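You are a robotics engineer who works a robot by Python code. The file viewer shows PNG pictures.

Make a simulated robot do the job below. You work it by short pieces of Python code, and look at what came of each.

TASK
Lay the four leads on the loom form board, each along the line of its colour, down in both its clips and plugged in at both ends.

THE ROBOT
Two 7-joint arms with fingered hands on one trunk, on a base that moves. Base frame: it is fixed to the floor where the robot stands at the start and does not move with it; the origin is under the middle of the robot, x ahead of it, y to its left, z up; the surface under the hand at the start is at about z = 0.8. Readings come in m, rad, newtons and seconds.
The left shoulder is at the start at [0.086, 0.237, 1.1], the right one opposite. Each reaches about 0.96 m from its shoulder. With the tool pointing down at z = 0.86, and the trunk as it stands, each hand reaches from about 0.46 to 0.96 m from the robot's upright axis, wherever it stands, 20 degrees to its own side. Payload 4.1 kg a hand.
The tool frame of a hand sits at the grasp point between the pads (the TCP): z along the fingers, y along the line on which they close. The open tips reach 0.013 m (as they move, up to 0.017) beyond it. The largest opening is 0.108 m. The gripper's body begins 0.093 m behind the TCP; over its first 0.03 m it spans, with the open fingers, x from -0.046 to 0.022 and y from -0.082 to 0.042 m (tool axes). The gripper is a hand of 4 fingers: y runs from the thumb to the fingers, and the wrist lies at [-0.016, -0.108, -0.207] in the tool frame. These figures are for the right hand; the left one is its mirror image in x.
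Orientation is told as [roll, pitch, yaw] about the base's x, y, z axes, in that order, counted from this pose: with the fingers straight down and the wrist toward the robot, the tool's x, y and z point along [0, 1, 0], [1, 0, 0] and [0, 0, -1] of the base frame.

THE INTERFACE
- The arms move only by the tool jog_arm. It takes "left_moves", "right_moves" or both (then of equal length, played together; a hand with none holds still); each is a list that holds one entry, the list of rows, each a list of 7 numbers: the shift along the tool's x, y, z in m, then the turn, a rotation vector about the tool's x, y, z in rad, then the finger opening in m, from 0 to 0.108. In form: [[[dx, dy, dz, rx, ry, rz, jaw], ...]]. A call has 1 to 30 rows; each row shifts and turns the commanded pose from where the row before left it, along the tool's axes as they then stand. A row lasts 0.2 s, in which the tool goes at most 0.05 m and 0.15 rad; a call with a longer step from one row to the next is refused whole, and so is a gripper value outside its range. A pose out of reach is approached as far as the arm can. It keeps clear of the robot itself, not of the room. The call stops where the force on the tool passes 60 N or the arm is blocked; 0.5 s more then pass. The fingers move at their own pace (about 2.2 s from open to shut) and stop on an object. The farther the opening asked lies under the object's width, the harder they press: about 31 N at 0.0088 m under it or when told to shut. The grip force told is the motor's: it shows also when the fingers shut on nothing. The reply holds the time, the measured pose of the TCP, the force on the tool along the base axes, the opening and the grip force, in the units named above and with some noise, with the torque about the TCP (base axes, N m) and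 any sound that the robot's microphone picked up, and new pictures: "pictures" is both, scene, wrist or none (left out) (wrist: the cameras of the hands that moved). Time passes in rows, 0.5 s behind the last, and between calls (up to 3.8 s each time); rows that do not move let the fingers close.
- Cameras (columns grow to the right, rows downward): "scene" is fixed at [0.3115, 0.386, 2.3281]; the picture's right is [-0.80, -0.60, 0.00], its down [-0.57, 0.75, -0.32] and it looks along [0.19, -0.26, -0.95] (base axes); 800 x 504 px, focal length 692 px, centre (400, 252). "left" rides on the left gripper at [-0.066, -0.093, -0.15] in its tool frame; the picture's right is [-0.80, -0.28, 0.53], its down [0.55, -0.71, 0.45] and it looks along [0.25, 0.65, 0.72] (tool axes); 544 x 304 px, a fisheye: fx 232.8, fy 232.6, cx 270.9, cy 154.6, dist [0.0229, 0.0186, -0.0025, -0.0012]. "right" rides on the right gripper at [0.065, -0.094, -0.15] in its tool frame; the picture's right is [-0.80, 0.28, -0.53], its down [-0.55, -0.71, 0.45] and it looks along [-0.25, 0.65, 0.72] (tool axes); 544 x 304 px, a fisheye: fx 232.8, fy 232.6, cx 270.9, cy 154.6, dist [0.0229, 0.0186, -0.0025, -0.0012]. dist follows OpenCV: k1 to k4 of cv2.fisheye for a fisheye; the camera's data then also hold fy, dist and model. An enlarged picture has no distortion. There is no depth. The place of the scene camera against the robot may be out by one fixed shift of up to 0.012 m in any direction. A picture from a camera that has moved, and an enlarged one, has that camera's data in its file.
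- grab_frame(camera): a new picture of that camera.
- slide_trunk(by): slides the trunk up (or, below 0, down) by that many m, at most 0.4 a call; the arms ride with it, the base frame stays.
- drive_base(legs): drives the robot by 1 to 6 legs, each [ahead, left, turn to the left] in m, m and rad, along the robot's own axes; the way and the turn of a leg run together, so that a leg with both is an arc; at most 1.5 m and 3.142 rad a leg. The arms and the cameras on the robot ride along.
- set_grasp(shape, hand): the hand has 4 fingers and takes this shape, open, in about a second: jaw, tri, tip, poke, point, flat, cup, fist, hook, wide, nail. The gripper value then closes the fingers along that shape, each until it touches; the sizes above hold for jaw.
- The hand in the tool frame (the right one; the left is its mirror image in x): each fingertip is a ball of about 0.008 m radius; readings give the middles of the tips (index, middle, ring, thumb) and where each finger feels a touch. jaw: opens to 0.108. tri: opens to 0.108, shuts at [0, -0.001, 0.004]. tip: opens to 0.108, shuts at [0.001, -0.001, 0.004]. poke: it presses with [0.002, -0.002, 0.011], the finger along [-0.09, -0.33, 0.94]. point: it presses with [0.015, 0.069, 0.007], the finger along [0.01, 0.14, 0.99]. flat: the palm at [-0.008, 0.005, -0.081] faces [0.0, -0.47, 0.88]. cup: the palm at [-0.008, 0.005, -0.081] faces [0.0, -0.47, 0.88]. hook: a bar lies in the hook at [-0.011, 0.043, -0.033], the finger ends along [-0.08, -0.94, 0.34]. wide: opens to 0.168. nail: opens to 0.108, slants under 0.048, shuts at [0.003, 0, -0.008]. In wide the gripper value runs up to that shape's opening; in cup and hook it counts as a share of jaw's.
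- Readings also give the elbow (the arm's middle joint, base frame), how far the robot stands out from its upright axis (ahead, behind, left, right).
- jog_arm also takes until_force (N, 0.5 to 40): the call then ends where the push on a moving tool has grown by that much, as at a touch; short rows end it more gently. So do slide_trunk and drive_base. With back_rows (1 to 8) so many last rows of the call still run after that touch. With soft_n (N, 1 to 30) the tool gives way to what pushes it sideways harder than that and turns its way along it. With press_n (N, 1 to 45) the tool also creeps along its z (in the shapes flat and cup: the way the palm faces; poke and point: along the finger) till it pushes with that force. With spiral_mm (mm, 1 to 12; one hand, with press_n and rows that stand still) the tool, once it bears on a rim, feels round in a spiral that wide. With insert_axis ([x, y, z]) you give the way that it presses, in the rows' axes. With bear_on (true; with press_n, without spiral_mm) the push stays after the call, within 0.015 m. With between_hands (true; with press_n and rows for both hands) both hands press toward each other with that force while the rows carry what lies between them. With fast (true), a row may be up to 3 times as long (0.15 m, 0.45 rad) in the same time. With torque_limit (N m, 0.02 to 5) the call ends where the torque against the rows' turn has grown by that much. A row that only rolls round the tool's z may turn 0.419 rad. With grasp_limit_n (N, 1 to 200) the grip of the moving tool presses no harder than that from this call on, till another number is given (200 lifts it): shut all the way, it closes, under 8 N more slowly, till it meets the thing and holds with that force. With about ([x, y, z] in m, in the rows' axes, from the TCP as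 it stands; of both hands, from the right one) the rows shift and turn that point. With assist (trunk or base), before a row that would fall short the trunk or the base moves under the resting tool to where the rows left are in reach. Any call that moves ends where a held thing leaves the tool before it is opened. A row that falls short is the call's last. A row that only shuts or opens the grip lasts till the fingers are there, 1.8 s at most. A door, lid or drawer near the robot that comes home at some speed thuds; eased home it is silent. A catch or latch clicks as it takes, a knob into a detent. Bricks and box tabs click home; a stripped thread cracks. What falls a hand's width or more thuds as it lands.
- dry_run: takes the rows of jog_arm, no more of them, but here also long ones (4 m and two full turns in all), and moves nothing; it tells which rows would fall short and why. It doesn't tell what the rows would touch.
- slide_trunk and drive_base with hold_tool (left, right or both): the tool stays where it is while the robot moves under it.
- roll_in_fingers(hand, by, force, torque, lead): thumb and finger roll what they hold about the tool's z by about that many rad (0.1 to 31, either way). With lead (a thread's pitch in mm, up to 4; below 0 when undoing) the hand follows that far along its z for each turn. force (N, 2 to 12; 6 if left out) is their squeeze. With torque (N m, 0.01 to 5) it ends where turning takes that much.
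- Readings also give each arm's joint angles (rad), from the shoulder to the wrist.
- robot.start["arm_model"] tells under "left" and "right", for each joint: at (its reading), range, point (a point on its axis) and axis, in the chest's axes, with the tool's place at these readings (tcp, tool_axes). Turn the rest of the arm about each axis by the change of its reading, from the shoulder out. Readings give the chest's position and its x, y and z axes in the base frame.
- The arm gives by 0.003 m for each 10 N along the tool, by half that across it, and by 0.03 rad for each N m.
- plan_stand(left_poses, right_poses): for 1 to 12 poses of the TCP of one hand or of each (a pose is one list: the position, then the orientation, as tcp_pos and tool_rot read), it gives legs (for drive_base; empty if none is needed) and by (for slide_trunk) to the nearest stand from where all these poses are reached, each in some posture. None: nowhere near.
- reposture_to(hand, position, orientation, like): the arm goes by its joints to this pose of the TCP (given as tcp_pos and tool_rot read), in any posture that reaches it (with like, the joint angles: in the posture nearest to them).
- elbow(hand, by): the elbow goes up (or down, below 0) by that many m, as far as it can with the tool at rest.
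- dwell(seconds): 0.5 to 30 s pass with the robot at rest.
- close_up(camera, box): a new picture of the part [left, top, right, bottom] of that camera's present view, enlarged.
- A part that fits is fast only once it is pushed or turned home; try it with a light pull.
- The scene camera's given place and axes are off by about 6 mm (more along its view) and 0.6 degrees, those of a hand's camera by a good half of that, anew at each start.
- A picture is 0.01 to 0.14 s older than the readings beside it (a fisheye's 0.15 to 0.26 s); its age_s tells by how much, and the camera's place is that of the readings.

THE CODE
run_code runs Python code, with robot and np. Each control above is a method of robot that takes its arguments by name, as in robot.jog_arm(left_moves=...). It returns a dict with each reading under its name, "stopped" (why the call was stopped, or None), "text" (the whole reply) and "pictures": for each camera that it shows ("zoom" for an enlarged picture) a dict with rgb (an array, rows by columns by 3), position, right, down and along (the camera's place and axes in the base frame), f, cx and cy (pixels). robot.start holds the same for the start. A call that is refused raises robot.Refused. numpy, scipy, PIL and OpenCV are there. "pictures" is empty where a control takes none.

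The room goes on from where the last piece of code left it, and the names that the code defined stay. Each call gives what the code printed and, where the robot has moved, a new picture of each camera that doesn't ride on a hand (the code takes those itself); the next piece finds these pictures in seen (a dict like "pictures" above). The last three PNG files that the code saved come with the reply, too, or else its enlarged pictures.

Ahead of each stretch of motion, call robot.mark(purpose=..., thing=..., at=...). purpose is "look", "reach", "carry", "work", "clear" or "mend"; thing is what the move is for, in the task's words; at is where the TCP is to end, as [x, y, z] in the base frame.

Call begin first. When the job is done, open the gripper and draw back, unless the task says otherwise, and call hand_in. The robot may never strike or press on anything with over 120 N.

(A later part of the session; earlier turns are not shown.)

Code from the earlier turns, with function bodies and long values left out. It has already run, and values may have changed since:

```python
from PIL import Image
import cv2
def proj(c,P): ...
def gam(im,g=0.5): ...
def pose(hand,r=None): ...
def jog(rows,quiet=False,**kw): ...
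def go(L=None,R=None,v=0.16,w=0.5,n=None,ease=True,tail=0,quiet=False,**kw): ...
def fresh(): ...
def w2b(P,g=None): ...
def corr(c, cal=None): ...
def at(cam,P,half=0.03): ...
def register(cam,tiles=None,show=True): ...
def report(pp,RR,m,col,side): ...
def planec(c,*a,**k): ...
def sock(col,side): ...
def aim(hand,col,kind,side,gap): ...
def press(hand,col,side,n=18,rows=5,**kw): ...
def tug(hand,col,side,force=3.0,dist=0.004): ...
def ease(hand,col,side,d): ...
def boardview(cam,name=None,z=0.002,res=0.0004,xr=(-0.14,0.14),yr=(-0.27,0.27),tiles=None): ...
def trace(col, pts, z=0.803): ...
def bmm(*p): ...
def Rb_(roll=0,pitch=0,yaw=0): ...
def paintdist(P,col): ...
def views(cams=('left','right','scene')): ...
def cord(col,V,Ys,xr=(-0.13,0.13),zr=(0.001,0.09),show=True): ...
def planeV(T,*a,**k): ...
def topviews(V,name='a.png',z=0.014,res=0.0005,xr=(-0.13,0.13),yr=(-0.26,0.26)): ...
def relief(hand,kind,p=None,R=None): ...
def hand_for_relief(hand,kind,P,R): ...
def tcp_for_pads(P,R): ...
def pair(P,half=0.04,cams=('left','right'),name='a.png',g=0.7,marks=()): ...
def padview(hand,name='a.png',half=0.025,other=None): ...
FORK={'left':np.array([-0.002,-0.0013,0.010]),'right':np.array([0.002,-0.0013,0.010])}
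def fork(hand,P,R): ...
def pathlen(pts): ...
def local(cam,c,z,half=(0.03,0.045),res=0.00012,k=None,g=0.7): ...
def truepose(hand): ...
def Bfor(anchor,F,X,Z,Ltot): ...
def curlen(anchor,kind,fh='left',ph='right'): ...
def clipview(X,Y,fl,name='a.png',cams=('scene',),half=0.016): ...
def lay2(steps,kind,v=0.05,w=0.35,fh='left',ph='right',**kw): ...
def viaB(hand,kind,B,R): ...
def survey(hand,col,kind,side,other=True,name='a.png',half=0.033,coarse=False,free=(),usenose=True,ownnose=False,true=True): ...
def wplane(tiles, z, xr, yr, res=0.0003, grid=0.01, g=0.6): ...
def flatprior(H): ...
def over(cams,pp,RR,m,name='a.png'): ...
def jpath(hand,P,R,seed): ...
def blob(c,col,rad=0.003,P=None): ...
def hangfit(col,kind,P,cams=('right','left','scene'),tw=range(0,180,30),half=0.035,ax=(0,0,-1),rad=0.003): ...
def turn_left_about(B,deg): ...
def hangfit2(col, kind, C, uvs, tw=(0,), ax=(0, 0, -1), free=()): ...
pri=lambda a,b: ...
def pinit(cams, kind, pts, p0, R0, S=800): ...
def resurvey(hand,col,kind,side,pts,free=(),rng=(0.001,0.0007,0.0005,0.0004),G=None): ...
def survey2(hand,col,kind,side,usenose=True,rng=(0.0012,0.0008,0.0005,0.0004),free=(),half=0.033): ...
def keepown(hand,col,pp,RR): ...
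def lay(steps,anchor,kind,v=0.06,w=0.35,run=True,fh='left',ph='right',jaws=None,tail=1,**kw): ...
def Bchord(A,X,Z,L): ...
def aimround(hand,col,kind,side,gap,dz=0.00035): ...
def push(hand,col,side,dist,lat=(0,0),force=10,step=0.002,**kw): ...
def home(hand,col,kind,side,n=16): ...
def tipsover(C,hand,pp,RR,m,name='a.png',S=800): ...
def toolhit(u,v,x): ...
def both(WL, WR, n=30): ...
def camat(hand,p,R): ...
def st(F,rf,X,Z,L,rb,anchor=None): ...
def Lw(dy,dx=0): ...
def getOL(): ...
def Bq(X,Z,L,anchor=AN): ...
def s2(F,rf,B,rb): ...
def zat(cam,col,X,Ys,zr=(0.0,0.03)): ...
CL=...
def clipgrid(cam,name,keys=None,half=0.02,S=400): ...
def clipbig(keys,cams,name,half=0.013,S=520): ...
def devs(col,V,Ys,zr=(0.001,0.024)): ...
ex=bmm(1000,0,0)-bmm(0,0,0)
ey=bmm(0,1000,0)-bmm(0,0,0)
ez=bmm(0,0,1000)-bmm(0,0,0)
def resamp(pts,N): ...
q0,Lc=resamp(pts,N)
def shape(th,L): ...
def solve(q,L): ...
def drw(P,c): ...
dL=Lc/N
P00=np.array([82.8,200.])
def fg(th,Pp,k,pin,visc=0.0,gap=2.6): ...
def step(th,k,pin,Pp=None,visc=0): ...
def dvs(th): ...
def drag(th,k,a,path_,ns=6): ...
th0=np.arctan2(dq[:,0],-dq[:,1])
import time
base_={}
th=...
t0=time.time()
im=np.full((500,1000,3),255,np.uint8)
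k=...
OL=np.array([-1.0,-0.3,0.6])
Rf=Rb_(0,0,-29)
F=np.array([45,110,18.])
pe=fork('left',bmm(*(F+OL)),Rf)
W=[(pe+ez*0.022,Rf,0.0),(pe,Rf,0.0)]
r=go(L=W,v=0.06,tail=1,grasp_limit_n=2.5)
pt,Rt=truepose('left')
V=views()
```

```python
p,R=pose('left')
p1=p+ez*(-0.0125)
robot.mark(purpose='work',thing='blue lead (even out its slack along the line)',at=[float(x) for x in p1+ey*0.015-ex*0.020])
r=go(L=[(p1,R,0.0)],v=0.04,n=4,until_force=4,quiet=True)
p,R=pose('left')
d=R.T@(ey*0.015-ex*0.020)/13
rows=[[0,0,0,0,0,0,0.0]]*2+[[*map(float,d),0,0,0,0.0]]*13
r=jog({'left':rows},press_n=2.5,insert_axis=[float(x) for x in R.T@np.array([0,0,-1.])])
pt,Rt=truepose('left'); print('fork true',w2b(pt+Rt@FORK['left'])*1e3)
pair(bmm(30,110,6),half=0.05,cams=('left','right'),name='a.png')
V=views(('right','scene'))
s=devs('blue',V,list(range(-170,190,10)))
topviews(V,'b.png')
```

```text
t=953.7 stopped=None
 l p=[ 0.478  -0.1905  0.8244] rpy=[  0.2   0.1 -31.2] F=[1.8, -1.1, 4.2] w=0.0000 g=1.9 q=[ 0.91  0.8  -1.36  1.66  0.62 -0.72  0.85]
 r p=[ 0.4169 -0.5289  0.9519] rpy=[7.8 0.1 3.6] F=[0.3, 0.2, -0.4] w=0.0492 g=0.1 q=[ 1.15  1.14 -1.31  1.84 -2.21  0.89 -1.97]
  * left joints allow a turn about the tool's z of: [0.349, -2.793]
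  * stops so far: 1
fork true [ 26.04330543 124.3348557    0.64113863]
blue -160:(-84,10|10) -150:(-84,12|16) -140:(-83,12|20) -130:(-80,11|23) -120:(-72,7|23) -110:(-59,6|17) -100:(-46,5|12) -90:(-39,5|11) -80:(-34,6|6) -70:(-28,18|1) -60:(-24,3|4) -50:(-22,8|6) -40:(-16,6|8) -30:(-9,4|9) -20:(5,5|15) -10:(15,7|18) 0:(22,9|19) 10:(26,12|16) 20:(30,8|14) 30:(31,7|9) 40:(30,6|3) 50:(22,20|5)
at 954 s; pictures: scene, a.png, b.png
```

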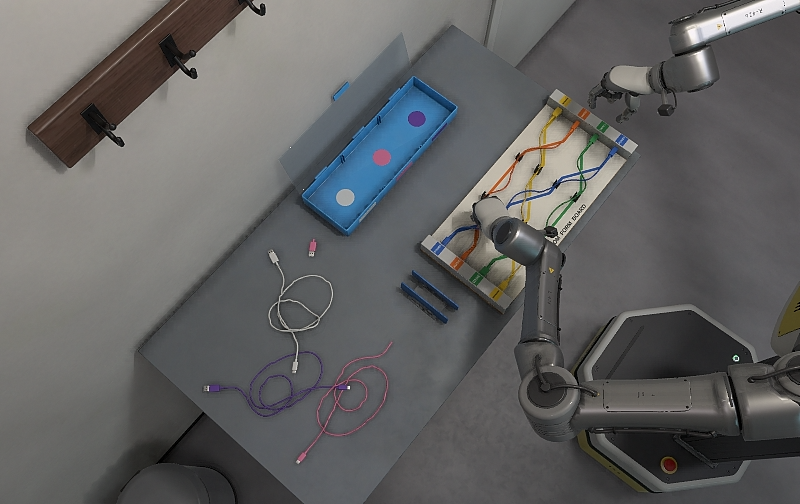

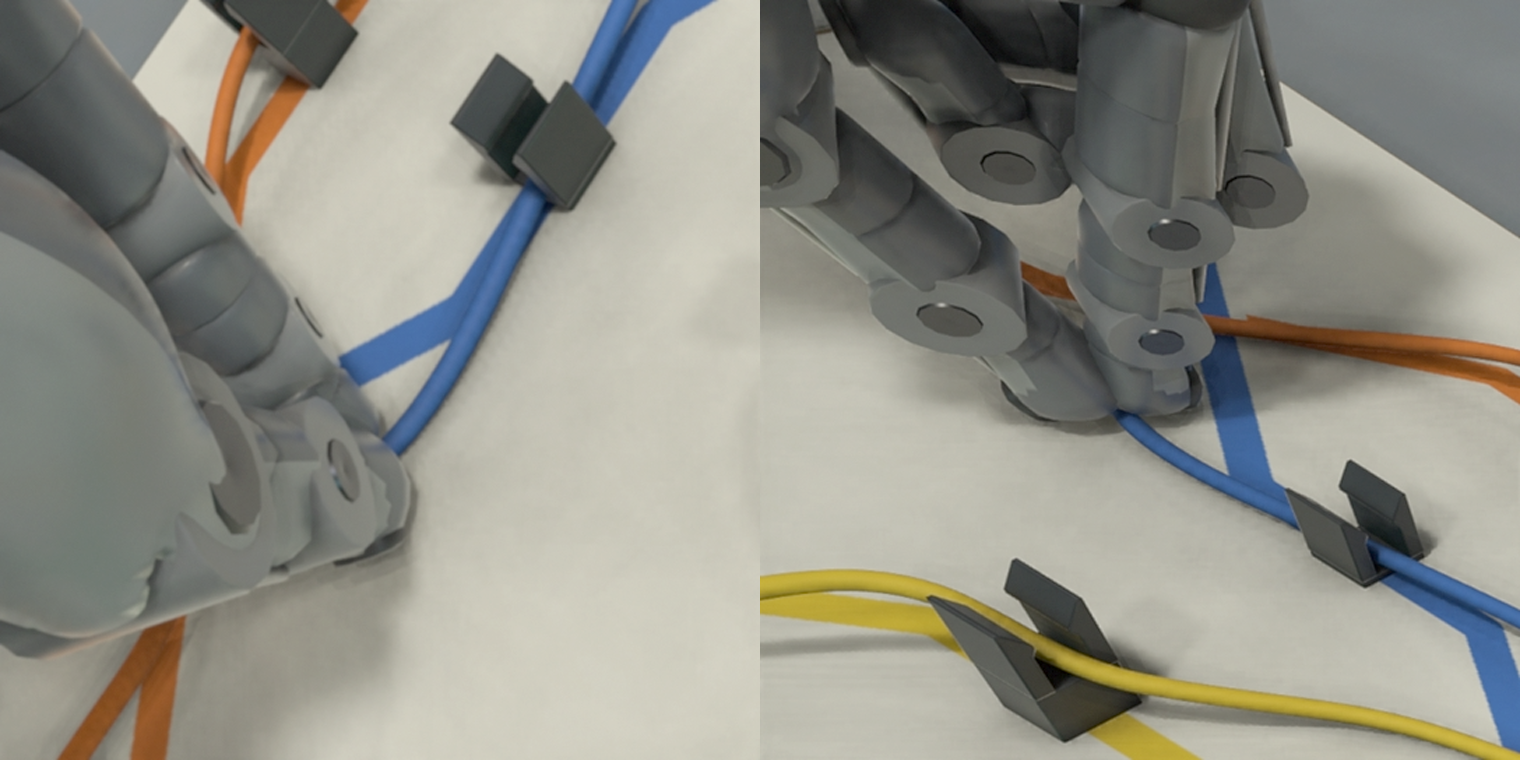

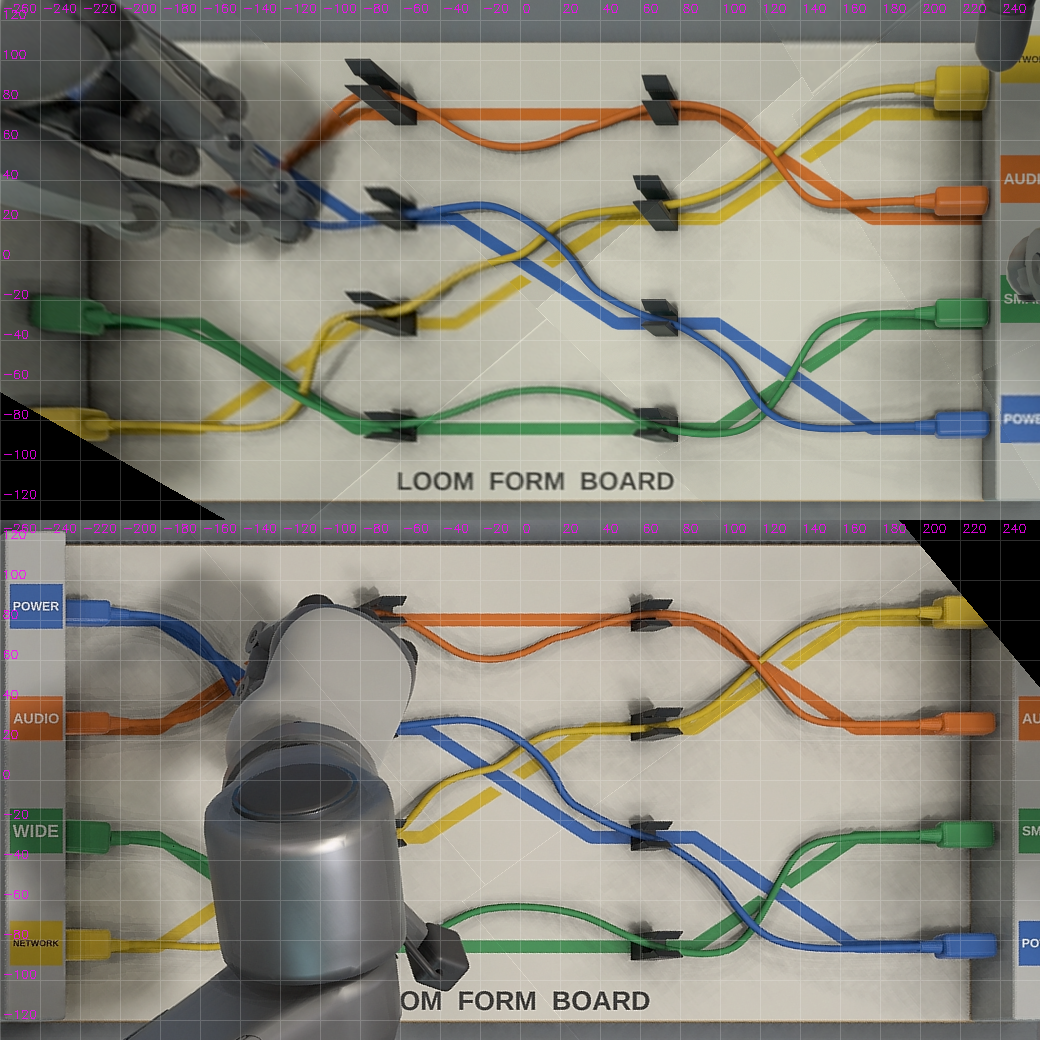

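```python
p,R=pose('left')
W=[(p+ez*0.012,R,0.0),(p+ez*0.04,R,0.015),(p+ez*0.08,R,0.045)]
robot.mark(purpose='clear',thing='blue lead',at=[float(x) for x in W[-1][0]])
r=go(L=W,v=0.06,tail=2)
V=views()
Ys=list(range(-220,221,10))
for col in ['blue','green','orange','yellow']:
    s=devs(col,V,Ys)
topviews(V,'b.png')
```

```text
t=956.2 stopped=None
 l p=[ 0.4788 -0.1897  0.9032] rpy=[  0.3   0.1 -31.2] F=[0.7, -0.1, 0.4] w=0.0437 g=0.0 q=[ 1.    0.9  -1.32  1.81  0.74 -0.83  0.84]
 r p=[ 0.4169 -0.5287  0.9519] rpy=[7.8 0.1 3.6] F=[1.0, -0.1, -0.4] w=0.0492 g=0.0 q=[ 1.15  1.14 -1.3   1.85 -2.21  0.89 -1.97]
  * left joints allow a turn about the tool's z of: [3.316, -2.443]
  * stops so far: 1
blue -220:(-78,17|4) -210:(-79,20|4) -200:(-87,22|4) -160:(-84,6|10) -150:(-84,10|16) -140:(-83,13|21) -130:(-80,9|23) -120:(-72,6|23) -110:(-59,4|17) -100:(-46,4|12) -90:(-39,4|11) -80:(-34,6|6) -70:(-30,22|3) -60:(-23,3|4) -50:(-22,5|6) -40:(-16,4|8) -30:(-7,3|10) -20:(15,7|23) -10:(27,10|28) 0:(34,10|28) 10:(37,11|26) 20:(37,11|20) 30:(35,10|13) 40:(33,9|6) 50:(33,5|6) 60:(28,12|0) 70:(30,6|3) 80:(26,12|1) 90:(31,4|4) 100:(32,9|1) 130:(53,10|1) 140:(64,8|5) 150:(72,9|6) 160:(75,18|3) 170:(81,10|2) 180:(85,4|3) 190:(78,23|5) 200:(84,17|2) 210:(86,16|4) 220:(79,15|4)
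green -220:(-23,12|5) -210:(-24,17|4) -190:(-27,17|0) -180:(-27,16|0) -170:(-26,12|4) -160:(-28,6|8) -150:(-32,6|11) -140:(-43,2|7) -120:(-76,4|9) -110:(-83,7|9) -100:(-86,6|6) -90:(-87,5|5) -80:(-88,21|6) -60:(-78,6|4) -50:(-75,10|7) -40:(-70,7|13) -30:(-66,8|16) -20:(-65,11|17) -10:(-63,4|19) 0:(-63,11|19) 10:(-64,20|18) 20:(-67,5|15) 30:(-71,4|12) 40:(-75,6|7) 50:(-78,5|4) 60:(-80,15|2) 70:(-80,14|2) 80:(-80,13|3) 90:(-78,3|4) 110:(-70,14|1) 120:(-64,14|1) 130:(-57,14|1) 140:(-51,14|1) 150:(-44,15|1) 160:(-38,18|0) 170:(-35,9|3) 190:(-30,22|3) 200:(-28,21|1) 210:(-24,18|4) 220:(-23,13|5)
orange -220:(32,12|5) -210:(31,14|4) -200:(30,15|3) -190:(30,15|2) -160:(30,6|7) -150:(32,6|11) -140:(37,7|12) -130:(48,7|8) -120:(62,7|3) -110:(76,3|3) -90:(84,5|1) -80:(80,11|3) -60:(82,7|0) -40:(77,2|6) -30:(74,3|8) -20:(71,3|11) -10:(66,3|16) 0:(63,4|19) 10:(61,6|21) 20:(61,8|21) 30:(65,9|17) 40:(71,9|11) 50:(77,14|5) 60:(81,14|2) 80:(79,19|4) 90:(82,11|0) 110:(75,4|2) 130:(60,3|1) 150:(40,9|4) 160:(34,13|4) 170:(32,12|1) 180:(31,12|4) 190:(30,15|2) 200:(30,14|3) 210:(32,13|5) 220:(32,12|5)
yellow -220:(88,11|6) -210:(87,14|5) -200:(85,15|3) -190:(85,15|3) -180:(85,14|2) -170:(84,14|5) -160:(82,9|8) -150:(78,5|11) -140:(72,3|12) -130:(64,3|11) -120:(55,3|8) -110:(46,5|7) -100:(39,7|6) -90:(33,10|6) -80:(30,14|3) -70:(29,8|2) -60:(24,18|3) -50:(26,14|2) -40:(26,13|0) -30:(27,6|6) -20:(24,7|9) -10:(20,4|11) 0:(12,3|10) 10:(7,3|11) 20:(4,6|14) 30:(-1,5|16) 40:(-6,4|17) 50:(-16,8|12) 60:(-25,14|3) 70:(-24,9|3) 80:(-32,22|4) 90:(-38,21|10) 100:(-32,9|1) 110:(-61,11|19) 120:(-71,6|22) 130:(-78,3|22) 140:(-82,5|20) 150:(-83,8|15) 160:(-83,4|9) 180:(-81,19|1) 190:(-81,21|1) 210:(-77,18|5) 220:(-77,13|6)
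at 956 s; pictures: scene, b.png
```

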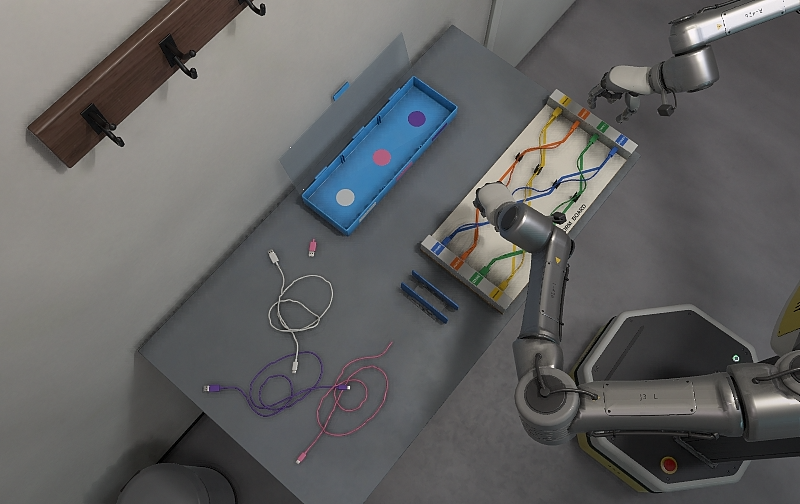

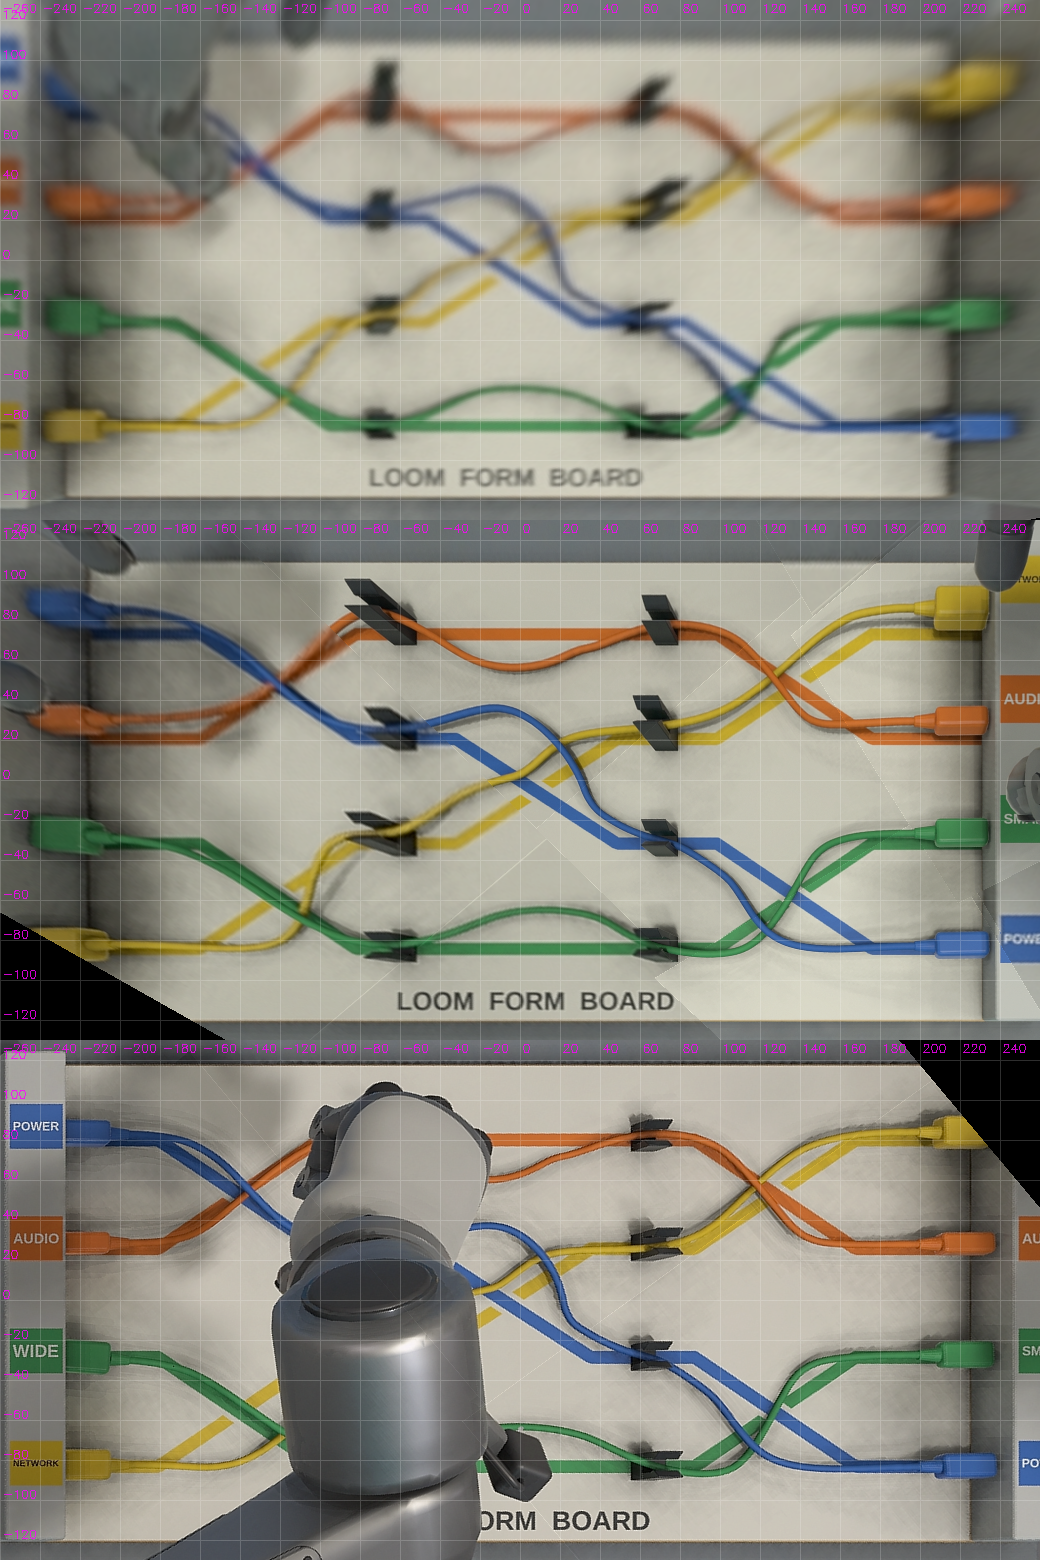

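```python
print(CL)
clipgrid('right','a.png')
clipgrid('left','b.png')
```

```text
{'orange1': (82.8, 68.4, 11.5), 'blue1': (27.6, 68.4, 1.5), 'yellow1': (-27.6, 68.4, 11.5), 'green1': (-82.8, 68.4, 1.5), 'orange2': (82.8, -68.4, 1.5), 'yellow2': (27.6, -68.4, 11.5), 'blue2': (-27.6, -68.4, 1.5), 'green2': (-82.8, -68.4, 11.5)}
at 956 s; pictures: a.png, b.png
```

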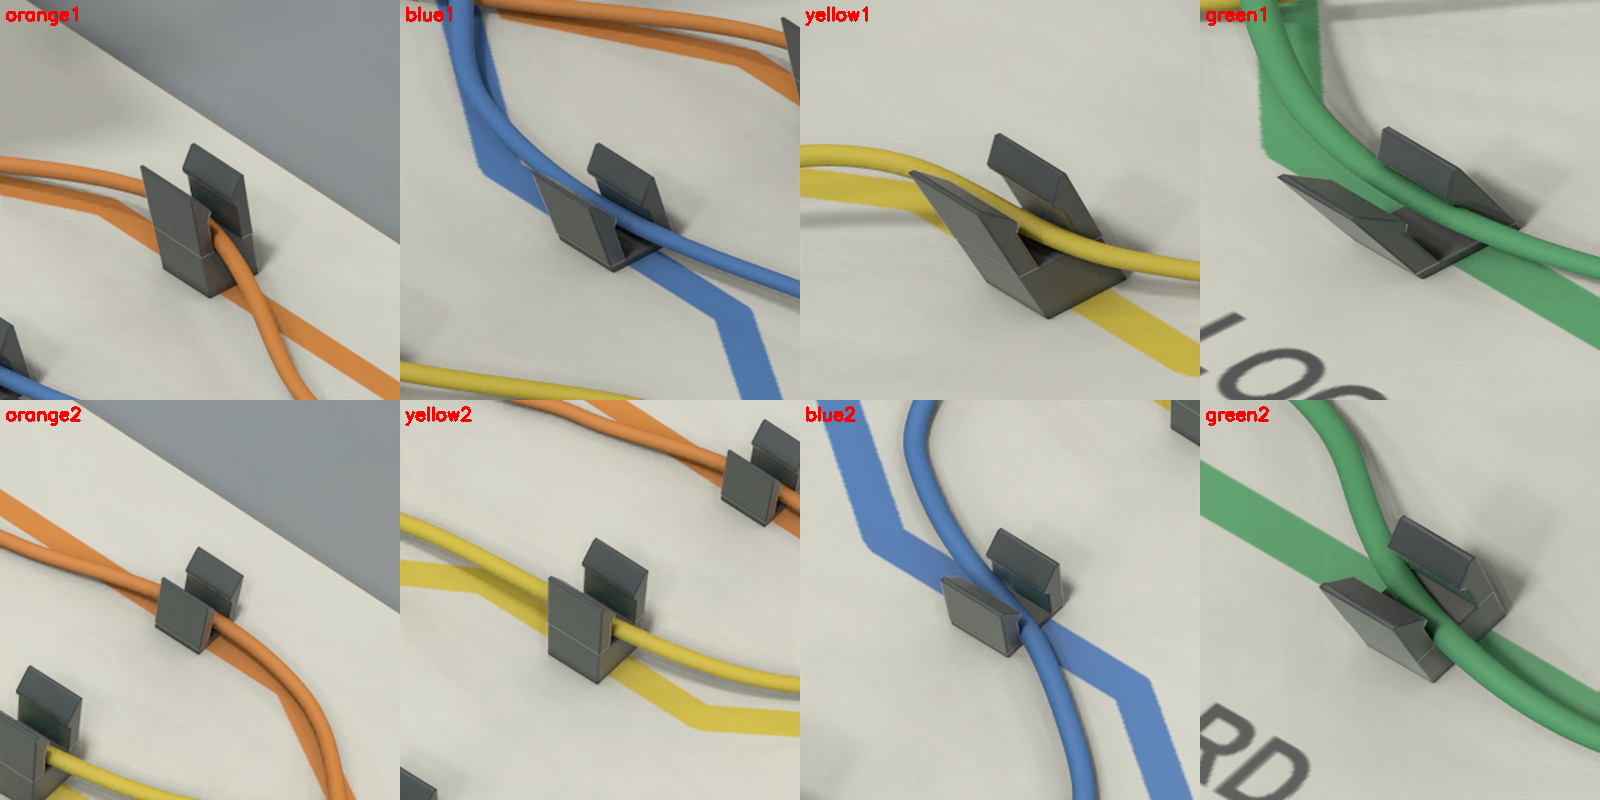

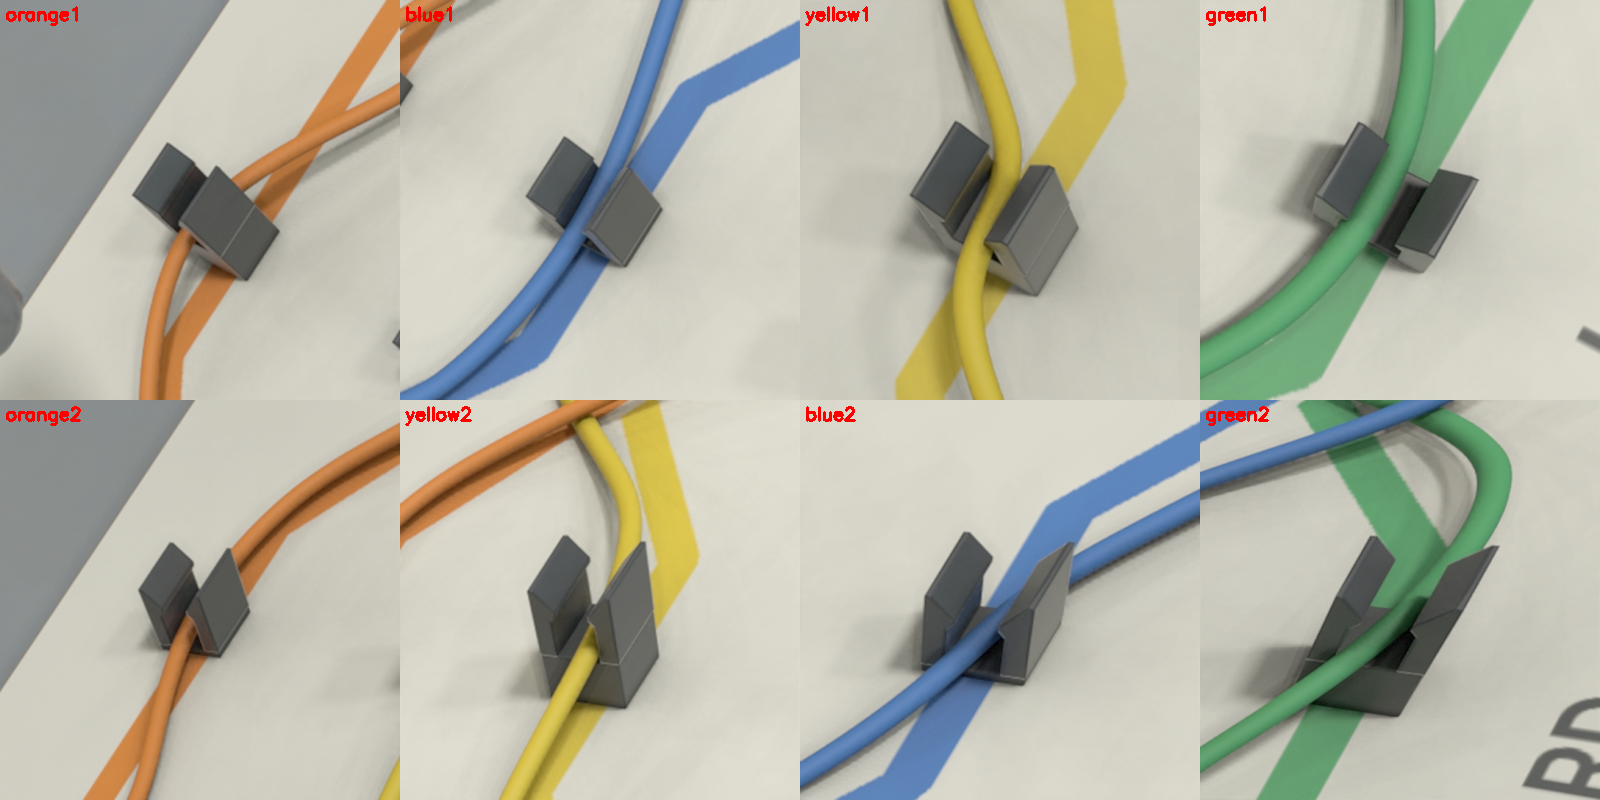

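```python
clipbig(['green1','blue1','yellow1'],('left','right'),'a.png')
ims=[]
for Y in (222,-222):
    row=[]
    for X in (82.8,27.6,-27.6,-82.8):
        z=at('scene',bmm(X,Y,17),0.028); im=cv2.resize(gam(z['rgb'],0.7),None,fx=400/z['rgb'].shape[0],fy=400/z['rgb'].shape[0],interpolation=cv2.INTER_CUBIC)
        w=im.shape[1]; im=im[:400,max(0,w//2-200):w//2+200]; c=np.zeros((400,400,3),np.uint8); c[:im.shape[0],:im.shape[1]]=im; row.append(c)
    ims.append(np.hstack(row))
Image.fromarray(np.vstack(ims)).save('b.png')
```

```text
at 956 s; pictures: a.png, b.png
```

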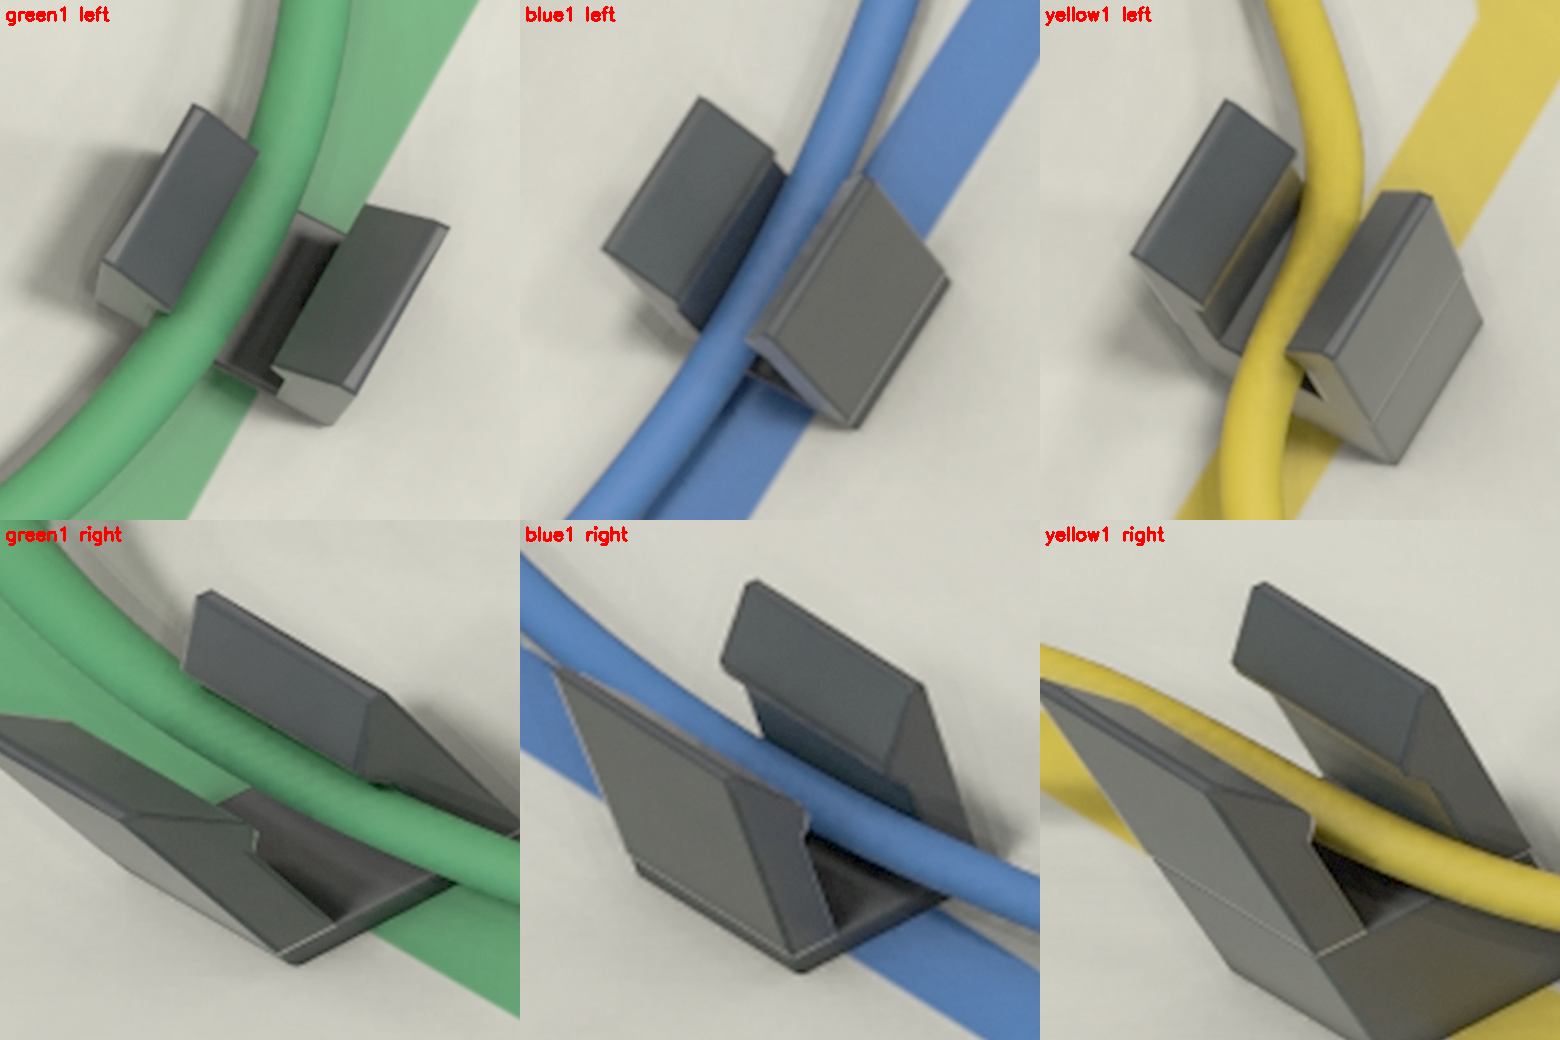

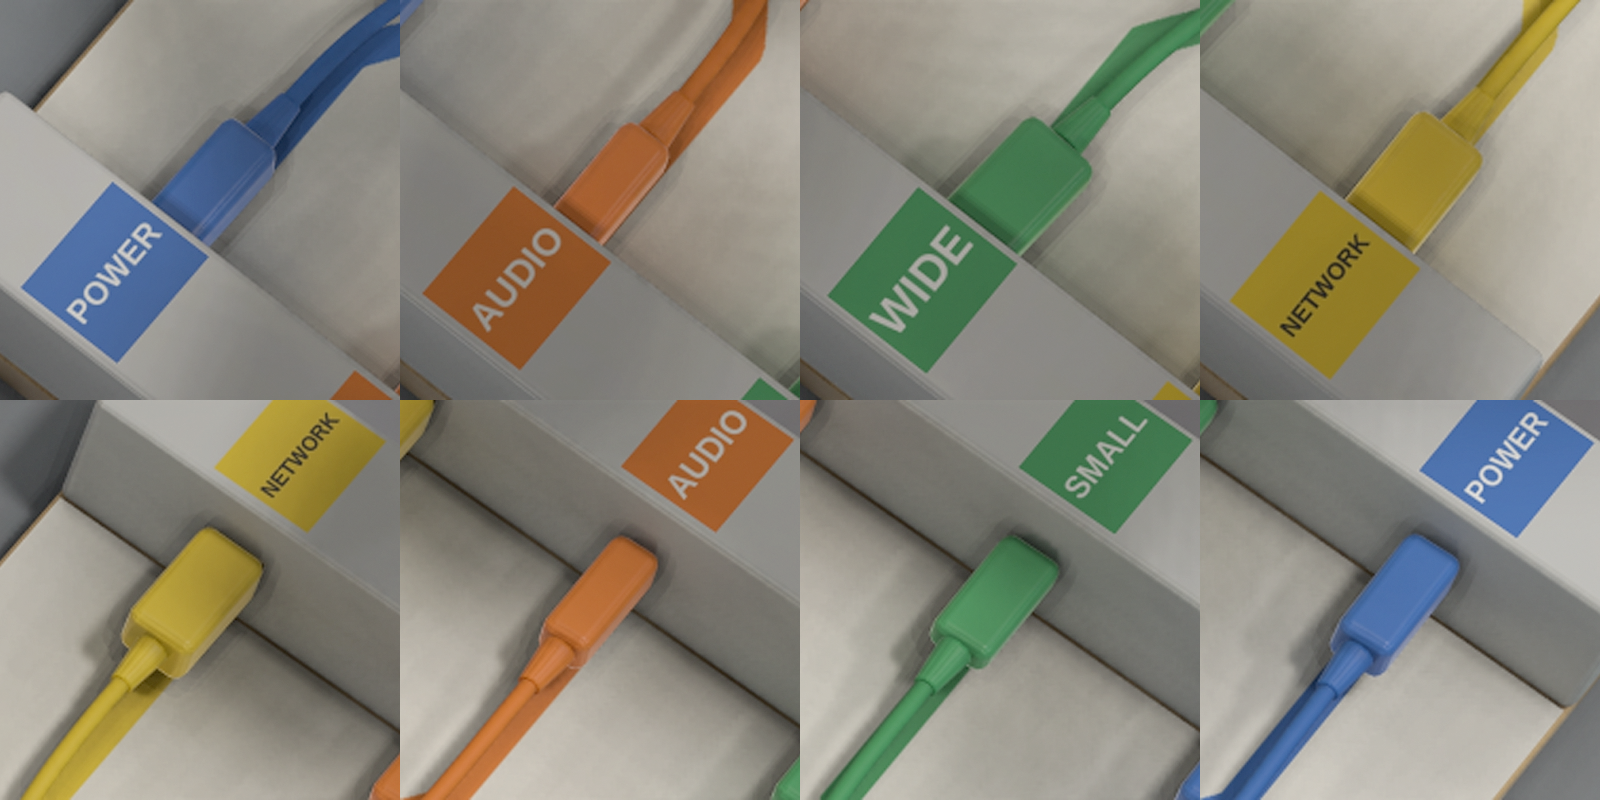

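```python
ims=[]
for cam in ('left','right'):
    k=register(cam,show=False); X,Y,fl=CL['green1']; z=corr(at(cam,bmm(X,Y,fl+8),0.013),k); P=bmm(X,Y,fl+8)
    S=780; kpx=z['f']/((P-z['position'])@z['along']); s=S/(2*0.015*kpx); u=proj(z,P)
    M=np.array([[s,0,S/2-s*u[0]],[0,s,S/2-s*u[1]]]); im=cv2.warpAffine(gam(z['rgb'],0.55),M,(S,S),flags=cv2.INTER_CUBIC)
    for Z,c in ((3.8,(255,0,0)),(6,(255,255,0)),(8,(0,255,255)),(10,(255,0,255))):
        q=[M@np.r_[proj(z,bmm(-80.5,Y+dy,Z))[:2],1] for dy in(-5,0,5)]
        cv2.polylines(im,[np.array(q).astype(np.int32)],False,c,1,cv2.LINE_AA)
    for Z in (1.5,10,12,18):
        for x in(-4.5,4.5):
            q=M@np.r_[proj(z,bmm(X+x,Y-5,Z))[:2],1]; cv2.drawMarker(im,(int(q[0]),int(q[1])),(255,255,255),cv2.MARKER_CROSS,9,1)
    ims.append(im)
Image.fromarray(np.hstack(ims)).save('a.png')
```

```text
at 956 s; pictures: a.png
```

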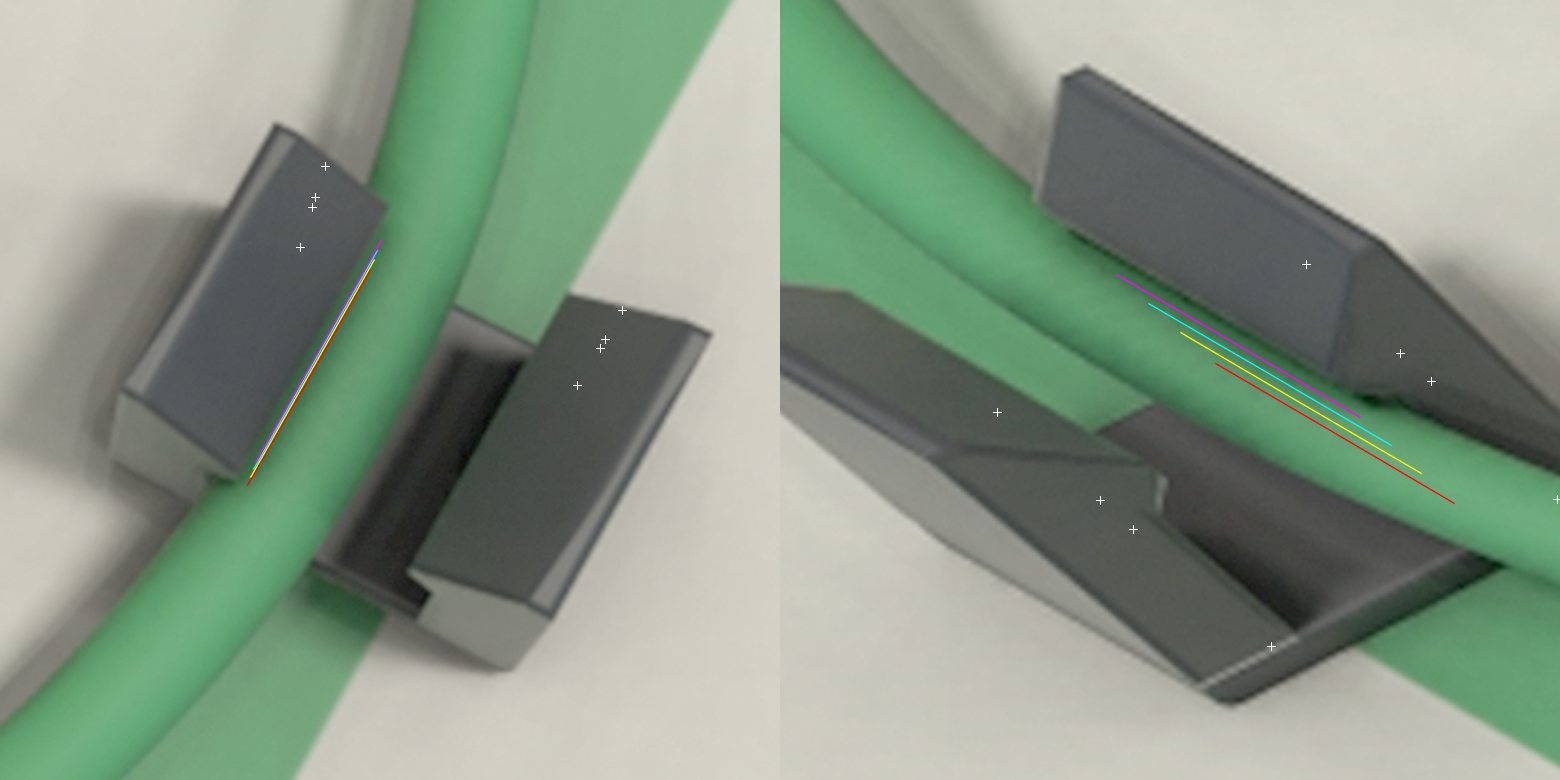

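```python
pl,Rl=pose('left'); pr,Rr=pose('right')
WL=[(np.array([0.45,-0.165,0.97]),Rl,0.075),(np.array([0.39,-0.11,1.02]),Rl,0.10)]
WR=[(np.array([0.405,-0.545,0.995]),Rr,0.075),(np.array([0.375,-0.575,1.03]),Rr,0.10)]
P_,rows=both(WL,WR,n=12)
d=robot.dry_run(left_moves=[rows['left']],right_moves=[rows['right']]); print(d['text'])
print(max(np.linalg.norm(q[:3]) for q in rows['left']))
```

```text
every row is in reach
left fingertips at the last pose, as now bent (base frame): [[0.415, -0.126, 1.017], [0.391, -0.1, 1.072], [0.396, -0.083, 1.081], [0.365, -0.093, 1.018]]
right fingertips at the last pose, as now bent (base frame): [[0.409, -0.573, 1.026], [0.373, -0.592, 1.079], [0.371, -0.611, 1.086], [0.343, -0.58, 1.027]]
0.019040594933174105
at 956 s; pictures: scene
```

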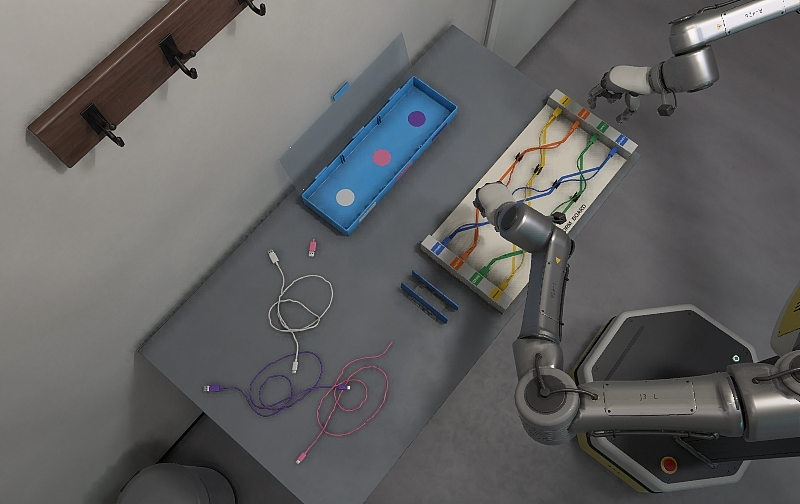

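```python
robot.mark(purpose='clear',thing='loom form board',at=[float(x) for x in WL[-1][0]])
r=jog(rows)
V=views()
topviews(V,'a.png')
for col in ['blue','green','orange','yellow']:
    s=devs(col,V,list(range(-200,201,10)))
now=robot.grab_frame(camera='scene')['pictures']['scene']['rgb']
st=robot.start['pictures']['scene']['rgb']
Image.fromarray(np.hstack([st,now])).save('b.png')
```

```text
t=959.0 stopped=None
 l p=[ 0.3894 -0.1103  1.02  ] rpy=[  0.3   0.  -31.2] F=[0.0, 0.3, -0.3] w=0.1031 g=0.0 q=[ 1.05  1.3  -1.26  2.25  0.89 -0.88  0.87]
 r p=[ 0.3748 -0.5757  1.0293] rpy=[7.8 0.1 3.6] F=[-0.1, -0.1, 0.8] w=0.1041 g=0.1 q=[ 1.21  1.37 -1.26  2.01 -2.04  0.91 -2.06]
  * left joints allow a turn about the tool's z of: [3.665, -2.094]
  * right joints allow a turn about the tool's z of: [5.585, -0.349]
  * stops so far: 1
blue -200:(-82,17|1) -190:(-82,16|1) -180:(-84,22|2) -170:(-86,18|6) -160:(-83,4|9) -150:(-84,9|15) -140:(-83,10|20) -130:(-79,8|23) -120:(-72,7|23) -110:(-59,5|17) -100:(-46,3|12) -90:(-39,4|11) -80:(-34,5|6) -70:(-29,18|2) -60:(-23,3|4) -50:(-21,4|6) -40:(-16,3|8) -30:(-7,2|10) -20:(15,7|23) -10:(27,9|28) 0:(34,11|28) 10:(37,11|26) 20:(37,10|20) 30:(36,10|13) 40:(33,9|6) 50:(32,7|4) 60:(31,5|4) 70:(31,5|4) 90:(32,4|4) 100:(35,4|3) 120:(45,7|0) 130:(54,7|2) 140:(64,7|5) 150:(72,10|6) 160:(78,11|5) 170:(79,16|1) 180:(80,18|2) 200:(85,14|3)
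green -190:(-28,16|0) -180:(-28,16|1) -170:(-29,16|2) -160:(-29,9|8) -150:(-32,5|11) -140:(-43,2|7) -130:(-63,2|4) -120:(-76,4|9) -110:(-83,6|9) -100:(-85,3|5) -90:(-88,17|5) -80:(-88,21|6) -70:(-82,13|1) -60:(-78,8|5) -50:(-75,10|7) -40:(-70,7|13) -30:(-66,6|16) -20:(-64,6|18) -10:(-64,6|19) 0:(-63,5|19) 10:(-64,4|18) 20:(-66,4|16) 30:(-70,4|12) 40:(-75,6|7) 50:(-78,6|4) 60:(-81,15|1) 70:(-80,11|2) 80:(-80,8|3) 90:(-78,5|5) 100:(-75,10|3) 110:(-69,9|2) 140:(-51,15|0) 150:(-45,16|0) 160:(-39,18|0) 170:(-36,8|3) 190:(-29,16|2) 200:(-28,16|1)
orange -200:(30,15|2) -190:(30,15|2) -160:(25,18|11) -150:(32,7|11) -140:(37,7|12) -130:(48,8|8) -110:(77,1|4) -90:(83,5|1) -80:(80,11|2) -70:(87,2|5) -50:(71,21|11) -40:(76,2|6) -30:(74,3|8) -20:(71,3|11) -10:(66,3|16) 0:(63,4|19) 10:(61,6|21) 20:(62,7|20) 30:(65,9|18) 40:(70,10|12) 60:(82,12|0) 70:(87,6|4) 80:(81,17|2) 90:(81,11|1) 100:(81,6|2) 110:(75,5|2) 120:(65,5|0) 130:(58,4|0) 140:(47,5|4) 150:(40,9|4) 160:(34,12|4) 170:(32,12|1) 180:(31,12|4) 190:(30,15|3) 200:(31,13|3)
yellow -200:(85,16|3) -190:(85,16|2) -180:(85,14|3) -170:(85,10|5) -160:(81,10|8) -150:(78,5|11) -140:(72,3|12) -130:(64,3|11) -120:(55,3|9) -110:(46,5|7) -100:(39,7|6) -90:(33,10|6) -80:(26,21|2) -60:(24,19|4) -50:(26,13|2) -40:(26,12|0) -30:(27,6|6) -20:(24,7|9) -10:(20,4|11) 0:(12,3|10) 10:(7,3|11) 20:(4,3|14) 30:(1,3|17) 40:(-6,4|17) 50:(-16,8|12) 60:(-24,13|4) 70:(-24,10|3) 80:(-29,17|1) 90:(-35,19|7) 100:(-48,18|14) 110:(-61,11|19) 120:(-71,5|22) 130:(-78,4|22) 140:(-84,12|21) 150:(-82,3|15) 160:(-82,4|9) 170:(-83,22|4) 180:(-82,18|0) 190:(-81,17|1) 200:(-78,2|4)
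at 959 s; pictures: scene, a.png, b.png
```

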